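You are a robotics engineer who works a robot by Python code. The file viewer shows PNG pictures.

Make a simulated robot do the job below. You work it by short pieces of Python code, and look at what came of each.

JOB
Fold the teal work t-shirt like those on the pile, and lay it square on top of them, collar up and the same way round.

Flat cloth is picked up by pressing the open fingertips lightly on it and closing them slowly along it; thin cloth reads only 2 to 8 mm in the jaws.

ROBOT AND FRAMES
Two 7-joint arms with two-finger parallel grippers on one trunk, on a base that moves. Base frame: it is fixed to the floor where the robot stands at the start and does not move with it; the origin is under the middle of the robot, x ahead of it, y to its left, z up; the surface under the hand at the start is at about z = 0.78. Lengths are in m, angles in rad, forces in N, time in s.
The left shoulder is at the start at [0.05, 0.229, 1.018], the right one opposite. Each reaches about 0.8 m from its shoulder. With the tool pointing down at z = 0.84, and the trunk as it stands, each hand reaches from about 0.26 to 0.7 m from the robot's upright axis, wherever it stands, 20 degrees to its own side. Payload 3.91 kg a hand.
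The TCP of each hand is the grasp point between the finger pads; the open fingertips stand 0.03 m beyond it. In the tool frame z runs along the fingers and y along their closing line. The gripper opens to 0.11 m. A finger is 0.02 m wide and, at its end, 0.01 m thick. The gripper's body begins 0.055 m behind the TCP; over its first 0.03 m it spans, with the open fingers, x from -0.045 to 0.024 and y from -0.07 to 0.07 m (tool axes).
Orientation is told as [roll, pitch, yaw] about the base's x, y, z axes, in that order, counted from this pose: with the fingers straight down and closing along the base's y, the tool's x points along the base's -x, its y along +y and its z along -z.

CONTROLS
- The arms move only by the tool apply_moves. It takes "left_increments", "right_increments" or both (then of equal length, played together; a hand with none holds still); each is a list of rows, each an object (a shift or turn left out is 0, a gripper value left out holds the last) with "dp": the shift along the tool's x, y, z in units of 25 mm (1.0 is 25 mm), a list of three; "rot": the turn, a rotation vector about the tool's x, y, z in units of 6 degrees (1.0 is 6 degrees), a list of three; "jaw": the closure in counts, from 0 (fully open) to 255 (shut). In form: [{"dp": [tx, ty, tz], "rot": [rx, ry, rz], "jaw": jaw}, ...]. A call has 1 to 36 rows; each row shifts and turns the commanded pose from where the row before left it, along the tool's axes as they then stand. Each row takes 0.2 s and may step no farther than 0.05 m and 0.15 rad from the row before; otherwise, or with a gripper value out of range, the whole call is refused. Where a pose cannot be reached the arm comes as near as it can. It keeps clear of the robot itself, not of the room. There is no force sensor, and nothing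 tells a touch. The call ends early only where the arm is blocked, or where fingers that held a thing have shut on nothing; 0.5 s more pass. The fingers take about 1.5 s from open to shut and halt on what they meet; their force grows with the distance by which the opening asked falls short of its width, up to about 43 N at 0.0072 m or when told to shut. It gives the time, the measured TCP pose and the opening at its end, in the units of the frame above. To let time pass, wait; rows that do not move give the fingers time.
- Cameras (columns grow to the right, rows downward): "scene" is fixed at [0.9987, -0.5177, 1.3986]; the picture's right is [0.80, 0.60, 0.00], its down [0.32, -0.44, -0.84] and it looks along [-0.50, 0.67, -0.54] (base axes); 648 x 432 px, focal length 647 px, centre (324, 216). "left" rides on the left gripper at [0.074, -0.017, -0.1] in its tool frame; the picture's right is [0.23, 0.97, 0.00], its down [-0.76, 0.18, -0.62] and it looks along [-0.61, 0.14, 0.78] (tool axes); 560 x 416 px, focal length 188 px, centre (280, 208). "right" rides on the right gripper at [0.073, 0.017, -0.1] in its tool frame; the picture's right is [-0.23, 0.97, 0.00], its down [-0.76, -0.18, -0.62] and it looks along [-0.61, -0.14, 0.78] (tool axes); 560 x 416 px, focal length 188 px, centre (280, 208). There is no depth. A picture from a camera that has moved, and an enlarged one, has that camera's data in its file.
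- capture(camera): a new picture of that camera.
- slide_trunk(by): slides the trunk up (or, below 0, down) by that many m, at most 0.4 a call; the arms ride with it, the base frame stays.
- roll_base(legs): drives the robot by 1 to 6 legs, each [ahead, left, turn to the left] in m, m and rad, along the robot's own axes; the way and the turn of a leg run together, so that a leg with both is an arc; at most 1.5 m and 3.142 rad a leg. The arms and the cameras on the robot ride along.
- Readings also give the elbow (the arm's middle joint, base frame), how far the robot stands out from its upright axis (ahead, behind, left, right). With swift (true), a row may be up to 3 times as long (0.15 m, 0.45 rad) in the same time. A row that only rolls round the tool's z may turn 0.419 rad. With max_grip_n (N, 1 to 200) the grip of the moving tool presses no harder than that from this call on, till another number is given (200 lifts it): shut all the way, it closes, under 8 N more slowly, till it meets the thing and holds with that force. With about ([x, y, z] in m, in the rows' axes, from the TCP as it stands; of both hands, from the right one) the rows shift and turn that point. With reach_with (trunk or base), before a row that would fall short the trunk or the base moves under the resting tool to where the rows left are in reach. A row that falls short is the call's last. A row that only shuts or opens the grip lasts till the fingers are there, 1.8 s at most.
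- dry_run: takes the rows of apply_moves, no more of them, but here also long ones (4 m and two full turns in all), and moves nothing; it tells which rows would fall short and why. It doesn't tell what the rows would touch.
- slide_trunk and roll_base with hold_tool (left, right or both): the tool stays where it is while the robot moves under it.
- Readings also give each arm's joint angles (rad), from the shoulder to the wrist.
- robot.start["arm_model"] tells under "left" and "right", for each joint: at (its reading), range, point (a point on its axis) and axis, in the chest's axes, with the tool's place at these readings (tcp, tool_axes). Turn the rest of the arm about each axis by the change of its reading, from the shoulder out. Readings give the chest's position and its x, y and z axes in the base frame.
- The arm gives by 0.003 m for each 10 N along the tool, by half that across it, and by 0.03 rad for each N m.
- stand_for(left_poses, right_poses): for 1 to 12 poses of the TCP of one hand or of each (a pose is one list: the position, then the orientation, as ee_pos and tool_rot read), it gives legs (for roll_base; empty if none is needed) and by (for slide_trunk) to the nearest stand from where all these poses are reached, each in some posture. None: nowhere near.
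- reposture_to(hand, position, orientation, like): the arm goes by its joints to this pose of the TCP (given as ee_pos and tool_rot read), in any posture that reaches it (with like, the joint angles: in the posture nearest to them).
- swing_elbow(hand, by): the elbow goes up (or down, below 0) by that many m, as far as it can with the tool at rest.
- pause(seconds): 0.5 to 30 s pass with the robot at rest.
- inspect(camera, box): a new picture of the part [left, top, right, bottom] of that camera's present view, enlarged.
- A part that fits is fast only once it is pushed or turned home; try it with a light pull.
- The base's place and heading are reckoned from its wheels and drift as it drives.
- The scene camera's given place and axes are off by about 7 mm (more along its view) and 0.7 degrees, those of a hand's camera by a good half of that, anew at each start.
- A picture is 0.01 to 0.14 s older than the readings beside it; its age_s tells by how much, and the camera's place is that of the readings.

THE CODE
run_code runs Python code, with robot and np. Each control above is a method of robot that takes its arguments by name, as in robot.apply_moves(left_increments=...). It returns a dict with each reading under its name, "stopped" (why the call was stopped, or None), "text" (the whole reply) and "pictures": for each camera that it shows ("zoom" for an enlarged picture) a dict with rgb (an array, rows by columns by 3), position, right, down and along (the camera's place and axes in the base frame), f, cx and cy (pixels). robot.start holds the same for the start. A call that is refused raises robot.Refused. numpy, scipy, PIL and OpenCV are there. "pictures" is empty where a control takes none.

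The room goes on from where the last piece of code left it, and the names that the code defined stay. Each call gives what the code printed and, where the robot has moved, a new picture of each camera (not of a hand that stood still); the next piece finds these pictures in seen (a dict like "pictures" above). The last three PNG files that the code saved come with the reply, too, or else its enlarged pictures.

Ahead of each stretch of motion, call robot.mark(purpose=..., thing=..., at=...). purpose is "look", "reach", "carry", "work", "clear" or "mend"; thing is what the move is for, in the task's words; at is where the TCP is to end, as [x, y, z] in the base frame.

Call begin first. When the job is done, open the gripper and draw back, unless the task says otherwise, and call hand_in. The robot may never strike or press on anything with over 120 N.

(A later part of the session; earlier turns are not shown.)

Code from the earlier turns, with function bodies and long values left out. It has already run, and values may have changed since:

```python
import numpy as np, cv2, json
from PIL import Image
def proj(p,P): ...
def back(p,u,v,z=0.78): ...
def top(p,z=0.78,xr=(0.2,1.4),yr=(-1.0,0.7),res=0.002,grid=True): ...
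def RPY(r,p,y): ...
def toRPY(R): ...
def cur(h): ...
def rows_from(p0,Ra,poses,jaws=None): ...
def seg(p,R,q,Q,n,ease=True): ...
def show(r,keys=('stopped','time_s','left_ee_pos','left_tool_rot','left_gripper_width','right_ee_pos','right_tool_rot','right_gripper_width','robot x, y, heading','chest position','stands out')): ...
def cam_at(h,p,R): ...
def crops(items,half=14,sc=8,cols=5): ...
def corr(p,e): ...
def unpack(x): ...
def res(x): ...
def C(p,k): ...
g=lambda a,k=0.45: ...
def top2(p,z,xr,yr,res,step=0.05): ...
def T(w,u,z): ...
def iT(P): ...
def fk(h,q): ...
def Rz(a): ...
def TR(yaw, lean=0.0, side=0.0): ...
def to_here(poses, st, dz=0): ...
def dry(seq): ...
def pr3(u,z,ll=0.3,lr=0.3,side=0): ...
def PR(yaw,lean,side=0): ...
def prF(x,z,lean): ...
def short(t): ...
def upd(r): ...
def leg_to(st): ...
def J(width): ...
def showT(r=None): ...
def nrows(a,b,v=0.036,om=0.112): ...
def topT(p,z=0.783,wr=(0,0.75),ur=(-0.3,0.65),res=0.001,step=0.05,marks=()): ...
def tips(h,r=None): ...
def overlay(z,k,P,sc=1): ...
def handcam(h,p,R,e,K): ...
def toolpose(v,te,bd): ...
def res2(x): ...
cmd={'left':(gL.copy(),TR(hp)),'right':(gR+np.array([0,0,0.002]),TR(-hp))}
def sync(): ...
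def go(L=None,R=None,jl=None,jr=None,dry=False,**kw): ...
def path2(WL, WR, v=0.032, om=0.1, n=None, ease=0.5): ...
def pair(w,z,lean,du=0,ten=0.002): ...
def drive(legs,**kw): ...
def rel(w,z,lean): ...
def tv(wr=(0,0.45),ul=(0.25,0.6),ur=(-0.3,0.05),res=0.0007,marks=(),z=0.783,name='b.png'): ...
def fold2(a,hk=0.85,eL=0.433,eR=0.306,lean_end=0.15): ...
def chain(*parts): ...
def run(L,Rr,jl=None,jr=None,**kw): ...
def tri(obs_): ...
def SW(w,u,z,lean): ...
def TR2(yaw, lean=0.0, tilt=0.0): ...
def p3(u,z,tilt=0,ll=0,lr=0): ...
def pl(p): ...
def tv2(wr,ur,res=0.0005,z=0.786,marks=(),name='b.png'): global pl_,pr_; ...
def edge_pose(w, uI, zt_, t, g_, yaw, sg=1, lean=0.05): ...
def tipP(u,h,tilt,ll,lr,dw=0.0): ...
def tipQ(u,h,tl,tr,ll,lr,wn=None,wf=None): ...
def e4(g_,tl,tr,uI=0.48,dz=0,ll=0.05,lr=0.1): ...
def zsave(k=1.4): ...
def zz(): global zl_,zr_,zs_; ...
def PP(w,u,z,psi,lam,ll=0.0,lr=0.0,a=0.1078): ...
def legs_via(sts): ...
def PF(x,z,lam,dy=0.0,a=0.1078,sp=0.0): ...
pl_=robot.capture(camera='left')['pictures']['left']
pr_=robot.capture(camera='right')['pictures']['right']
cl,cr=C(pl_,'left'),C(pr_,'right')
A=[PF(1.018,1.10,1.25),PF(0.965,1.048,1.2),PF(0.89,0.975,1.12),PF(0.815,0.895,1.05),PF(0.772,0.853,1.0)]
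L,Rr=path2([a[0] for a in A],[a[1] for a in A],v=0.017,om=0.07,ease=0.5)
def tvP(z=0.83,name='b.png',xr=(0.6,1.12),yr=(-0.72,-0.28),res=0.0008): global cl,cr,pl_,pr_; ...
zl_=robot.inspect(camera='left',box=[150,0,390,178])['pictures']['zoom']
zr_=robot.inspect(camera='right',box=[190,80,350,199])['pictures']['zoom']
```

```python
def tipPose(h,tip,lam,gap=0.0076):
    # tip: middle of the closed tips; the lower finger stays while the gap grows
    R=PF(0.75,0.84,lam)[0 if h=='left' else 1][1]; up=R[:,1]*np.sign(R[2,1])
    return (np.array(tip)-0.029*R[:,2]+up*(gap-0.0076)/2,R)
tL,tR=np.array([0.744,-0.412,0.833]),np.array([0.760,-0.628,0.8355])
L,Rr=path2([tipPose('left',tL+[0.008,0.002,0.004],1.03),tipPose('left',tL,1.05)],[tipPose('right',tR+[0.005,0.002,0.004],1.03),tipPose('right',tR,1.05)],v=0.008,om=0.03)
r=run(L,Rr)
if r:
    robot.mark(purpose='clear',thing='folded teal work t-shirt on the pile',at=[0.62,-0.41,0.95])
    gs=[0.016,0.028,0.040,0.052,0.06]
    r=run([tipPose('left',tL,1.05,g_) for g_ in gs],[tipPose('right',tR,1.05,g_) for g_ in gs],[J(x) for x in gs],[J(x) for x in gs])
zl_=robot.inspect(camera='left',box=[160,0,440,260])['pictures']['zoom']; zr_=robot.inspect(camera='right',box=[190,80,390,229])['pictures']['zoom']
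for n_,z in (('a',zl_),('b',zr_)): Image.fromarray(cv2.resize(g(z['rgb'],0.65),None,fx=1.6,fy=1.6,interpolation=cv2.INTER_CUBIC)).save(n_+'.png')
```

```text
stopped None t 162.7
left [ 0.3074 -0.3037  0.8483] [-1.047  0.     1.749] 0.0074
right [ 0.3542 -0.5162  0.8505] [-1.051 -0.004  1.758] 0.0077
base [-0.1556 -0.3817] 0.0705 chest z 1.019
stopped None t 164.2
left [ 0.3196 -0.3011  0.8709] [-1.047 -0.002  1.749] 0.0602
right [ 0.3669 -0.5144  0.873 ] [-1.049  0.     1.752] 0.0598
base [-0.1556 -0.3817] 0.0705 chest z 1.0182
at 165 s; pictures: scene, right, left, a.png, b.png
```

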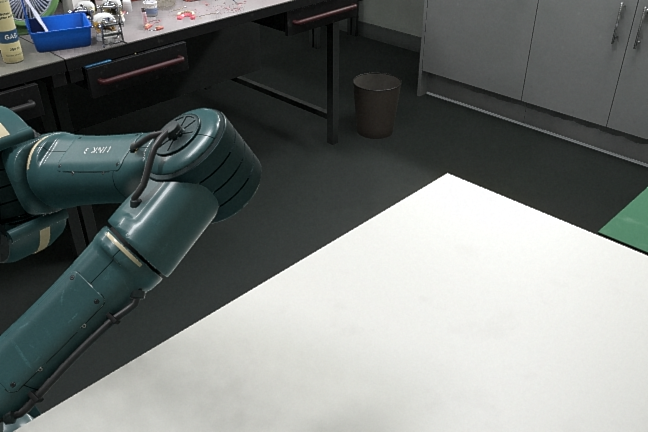

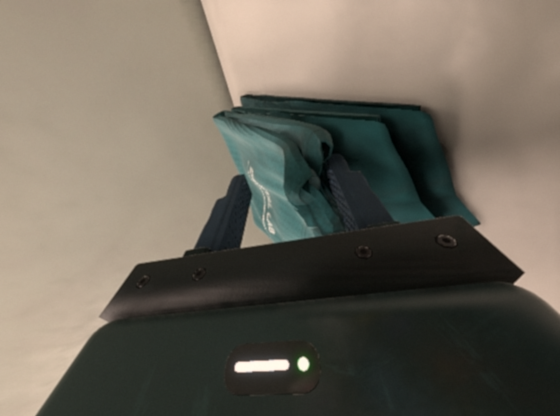

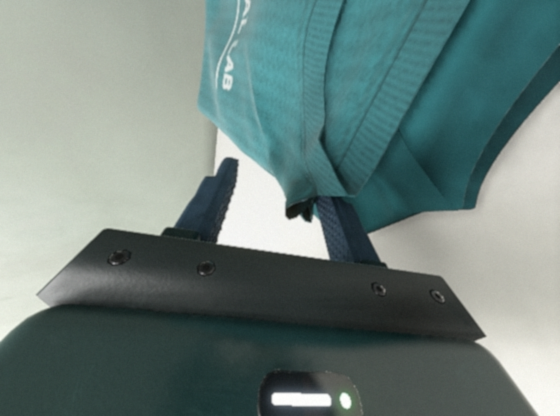

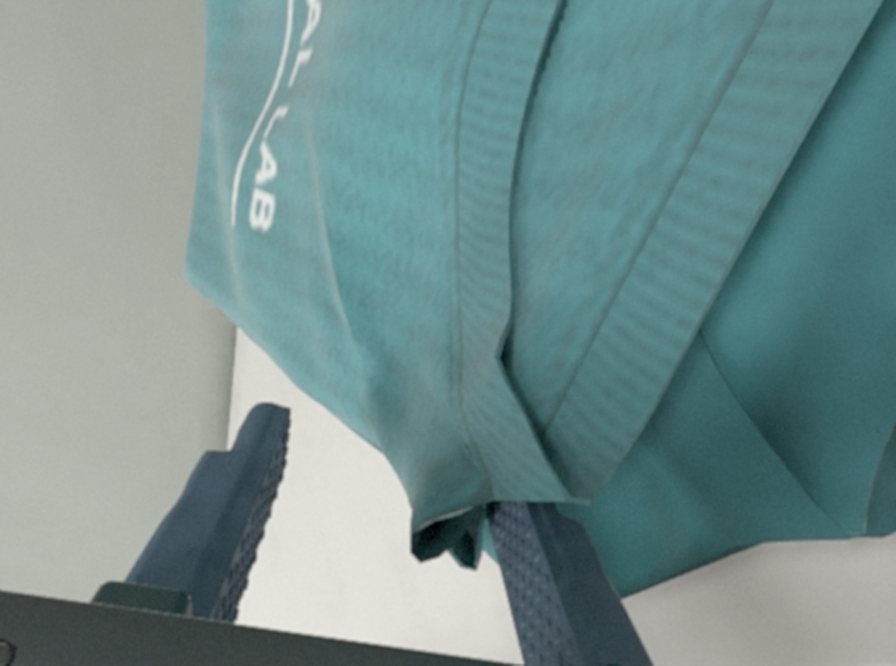

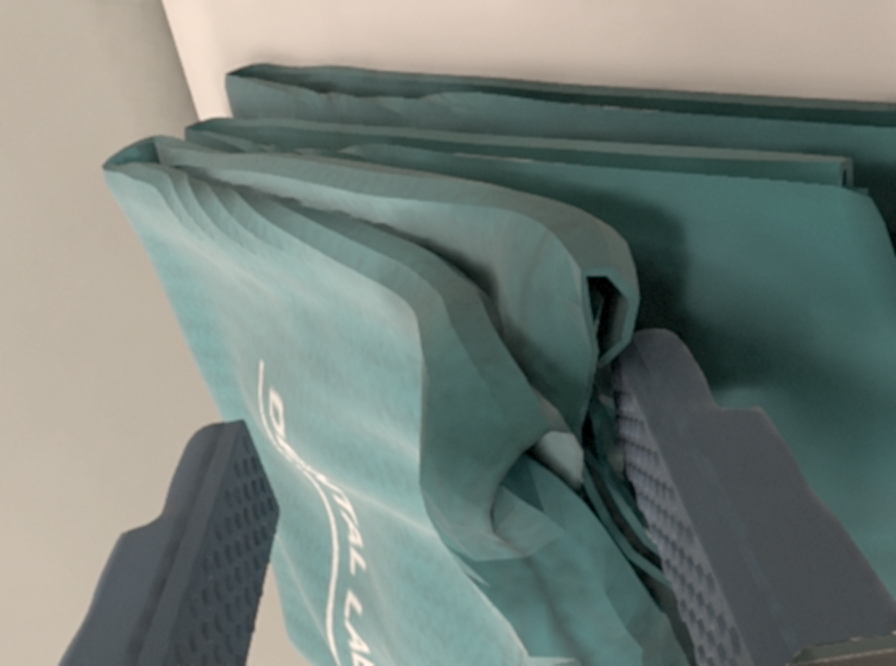

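```python
def wd(dx,dz,lam,dyl=0,dyr=0): return tipPose('left',tL+[dx,dyl,dz],lam,0.06),tipPose('right',tR+[dx,dyr,dz],lam,0.06)
A=[wd(-0.04,0.002,1.03),wd(-0.075,0.02,0.92),wd(-0.06,0.11,0.7,0.0,0.0),wd(-0.01,0.21,0.55,-0.02,-0.02)]
L,Rr=path2([a[0] for a in A],[a[1] for a in A],v=0.02,om=0.07); print(len(L))
r=run(L,Rr)
tvP(z=0.83)
```

```text
16
stopped None t 169.8
left [ 0.3318 -0.3183  1.0819] [-0.552  0.     1.752] 0.0602
right [ 0.3784 -0.5313  1.0842] [-0.553 -0.002  1.754] 0.0598
base [-0.1556 -0.3817] 0.0705 chest z 1.0185
at 170 s; pictures: scene, right, left, b.png
```

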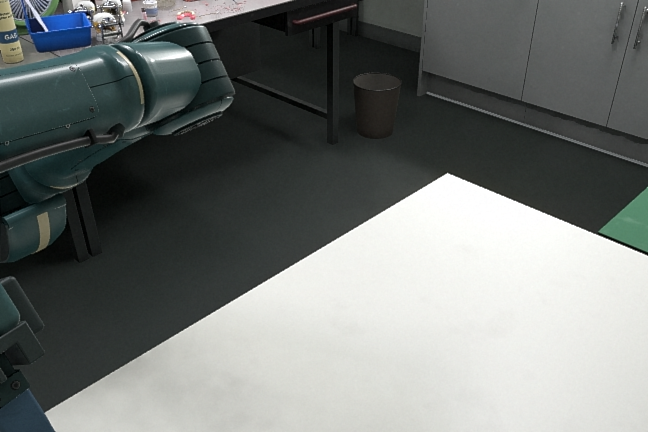

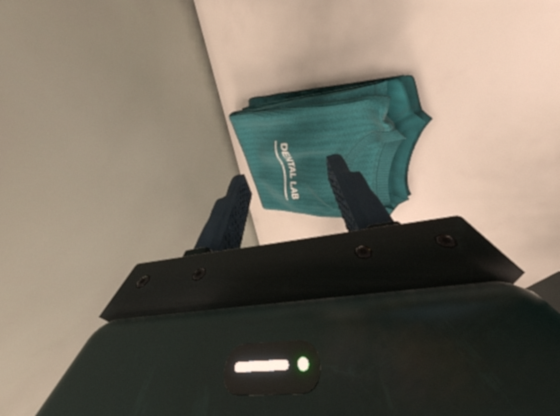

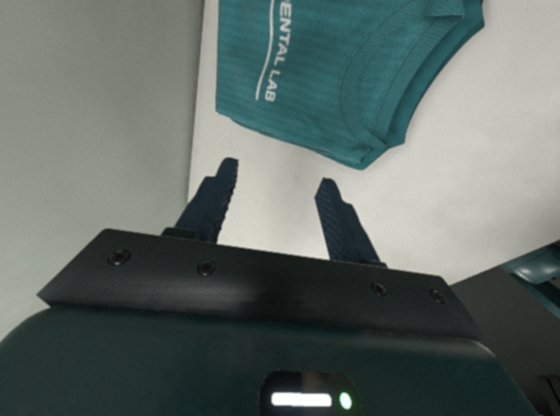

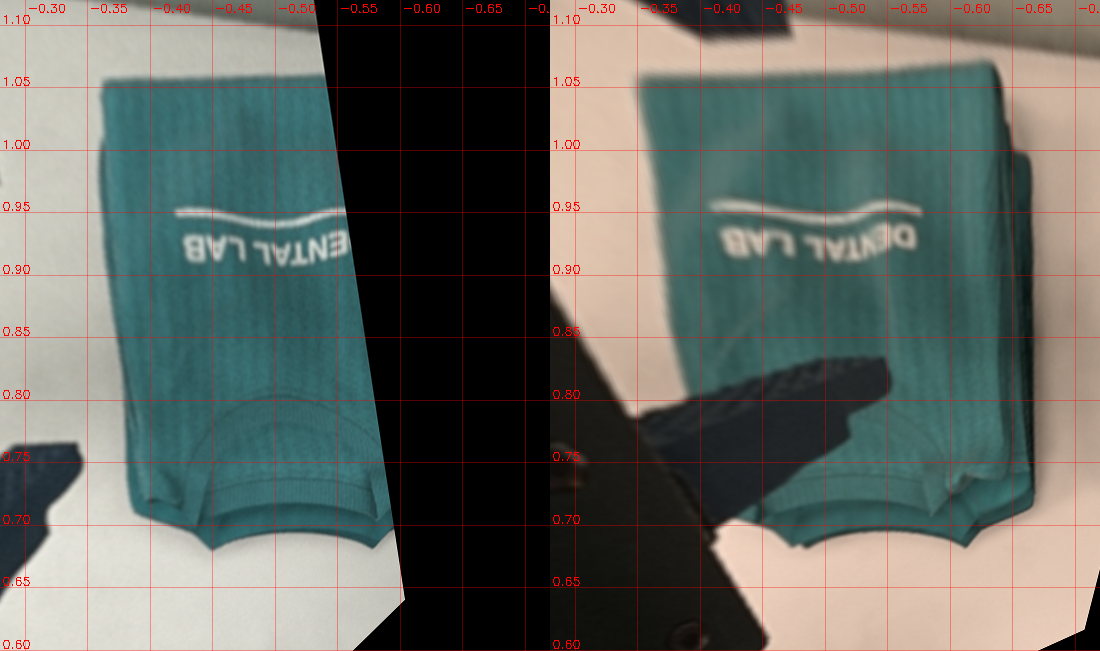

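```python
zl_=robot.inspect(camera='left',box=[205,0,495,200])['pictures']['zoom']; zr_=robot.inspect(camera='right',box=[220,62,445,229])['pictures']['zoom']; zc_=robot.inspect(camera='right',box=[350,68,440,150])['pictures']['zoom']
for n_,z in (('a',zl_),('b',zr_),('c',zc_)): Image.fromarray(cv2.resize(g(z['rgb'],0.7),None,fx=2,fy=2,interpolation=cv2.INTER_CUBIC)).save(n_+'.png')
print(cl['position'].round(3),cr['position'].round(3))
```

```text
[ 0.709 -0.501  1.171] [ 0.698 -0.719  1.163]
at 170 s; pictures: a.png, b.png, c.png
```

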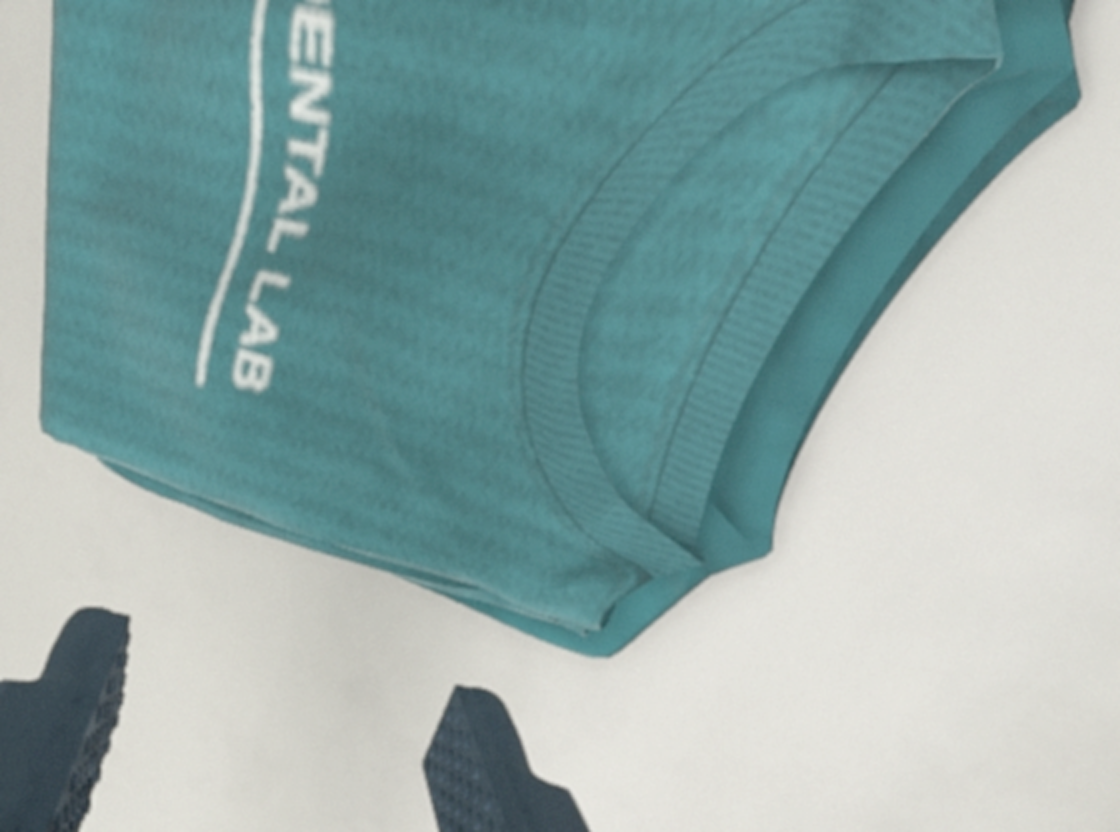

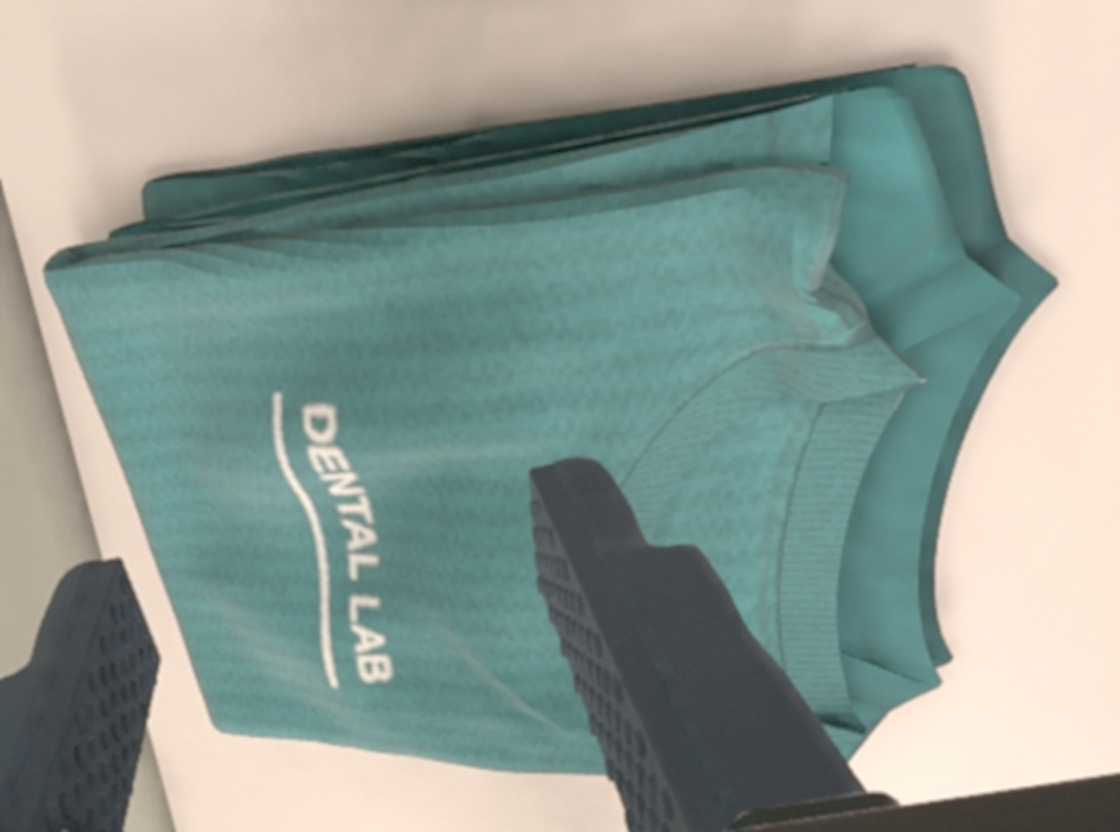

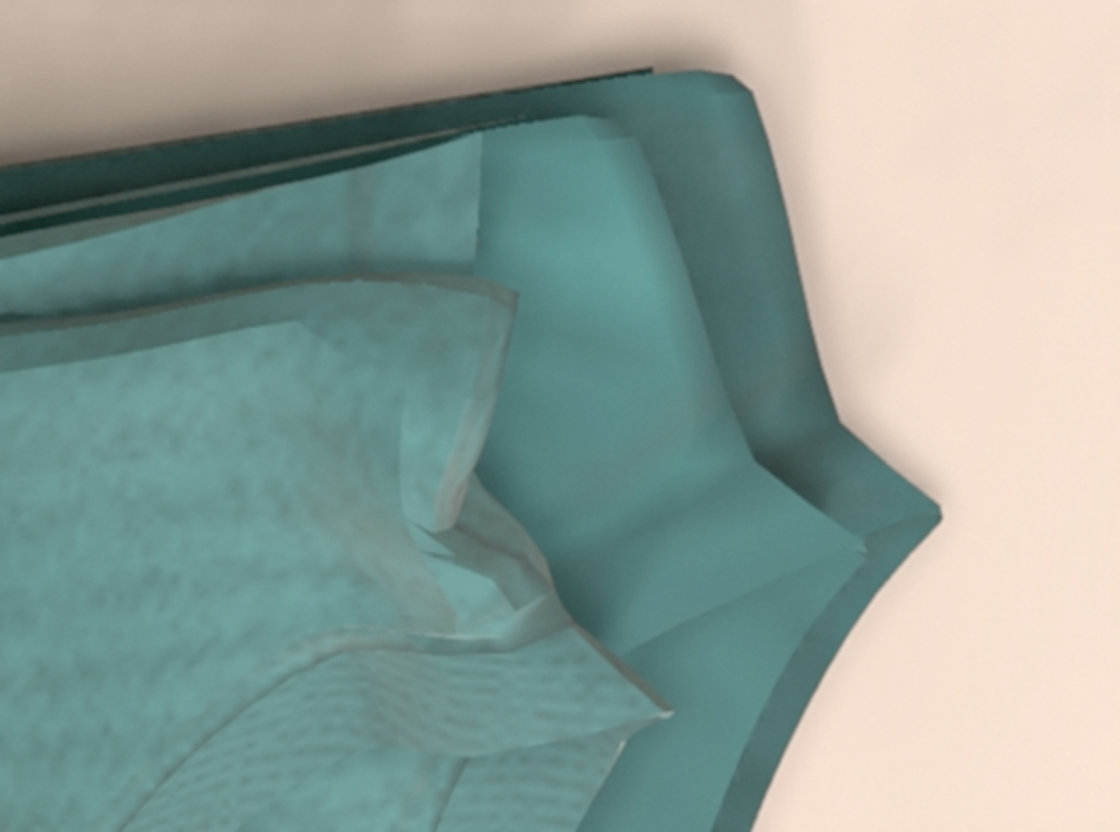

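```python
a_,b_=C(zl_,'left'),C(zr_,'right'); H=lambda p:np.array(p)/2
for nm,p,q in [('my far left',(42,425),(215,728)),('my neck R',(1001,60),(925,381)),('pile neck R',(1079,103),(1020,296)),('pile neck L',(770,552),(940,684)),('underline L',(200,385),(336,687)),('underline mid',(256,110),(312,520))]:
    X,e=tri([(a_,H(p)),(b_,H(q))]); print(nm,X.round(3),round(e,4))
for z in (0.835,0.845):
    print(z,'my far R',back(b_,*H((47,268)),z).round(3),'my sh R',back(b_,*H((848,177)),z).round(3),'my sh L',back(a_,*H((598,630)),z).round(3),'my neck L',back(a_,*H((703,562)),z).round(3),'my far L',back(a_,*H((42,425)),z).round(3))
print('pile far R',back(b_,*H((110,235)),0.812).round(3),'sh R',back(b_,*H((905,95)),0.812).round(3),'sh L',back(a_,*H((610,656)),0.812).round(3))
```

```text
my far left [ 1.038 -0.372  0.848] 0.0009
my neck R [ 0.706 -0.583  0.826] 0.0014
pile neck R [ 0.682 -0.59   0.775] 0.0056
pile neck L [ 0.678 -0.444  0.79 ] 0.0019
underline L [ 0.941 -0.424  0.845] 0.0014
underline mid [ 0.934 -0.524  0.847] 0.0002
0.835 my far R [ 1.063 -0.636  0.835] my sh R [ 0.736 -0.644  0.835] my sh L [ 0.72  -0.398  0.835] my neck L [ 0.699 -0.438  0.835] my far L [ 1.05  -0.367  0.835]
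0.845 my far R [ 1.052 -0.638  0.845] my sh R [ 0.735 -0.646  0.845] my sh L [ 0.72  -0.401  0.845] my neck L [ 0.699 -0.44   0.845] my far L [ 1.04  -0.371  0.845]
pile far R [ 1.04  -0.642  0.812] sh R [ 0.727 -0.658  0.812] sh L [ 0.71  -0.382  0.812]
at 170 s; pictures: none, as the robot has not moved
```

```python
A=[wd(-0.09,0.25,0.5,0.0,-0.04)]
L,Rr=path2([a[0] for a in A],[a[1] for a in A],v=0.02,om=0.07)
robot.mark(purpose='clear',thing='the pile with the folded teal work t-shirt',at=[float(x) for x in L[-1][0]])
r=run(L,Rr,[0]*len(L),[0]*len(L))
z=robot.inspect(camera='right',box=[170,40,430,233])
```

```text
stopped None t 171.6
left [ 0.2516 -0.3101  1.1214] [-0.501 -0.002  1.753] 0.1101
right [ 0.3044 -0.5628  1.1237] [-0.501 -0.005  1.754] 0.1101
base [-0.1555 -0.3817] 0.0705 chest z 1.0191
at 172 s; pictures: scene, right, left, 335_zoom.png
```

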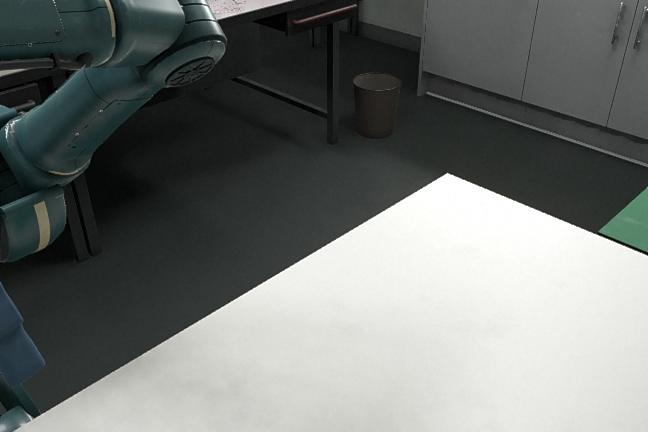

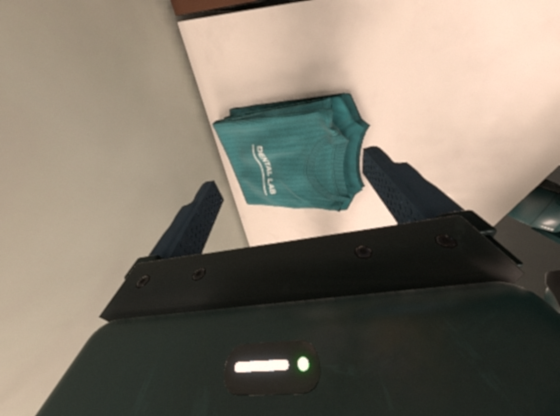

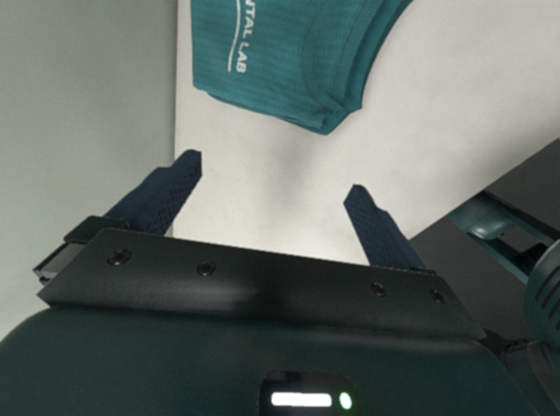

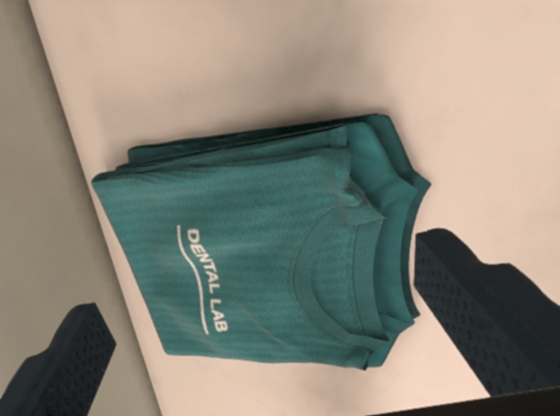

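Request:
hand_in()

```text
Handed in.
```

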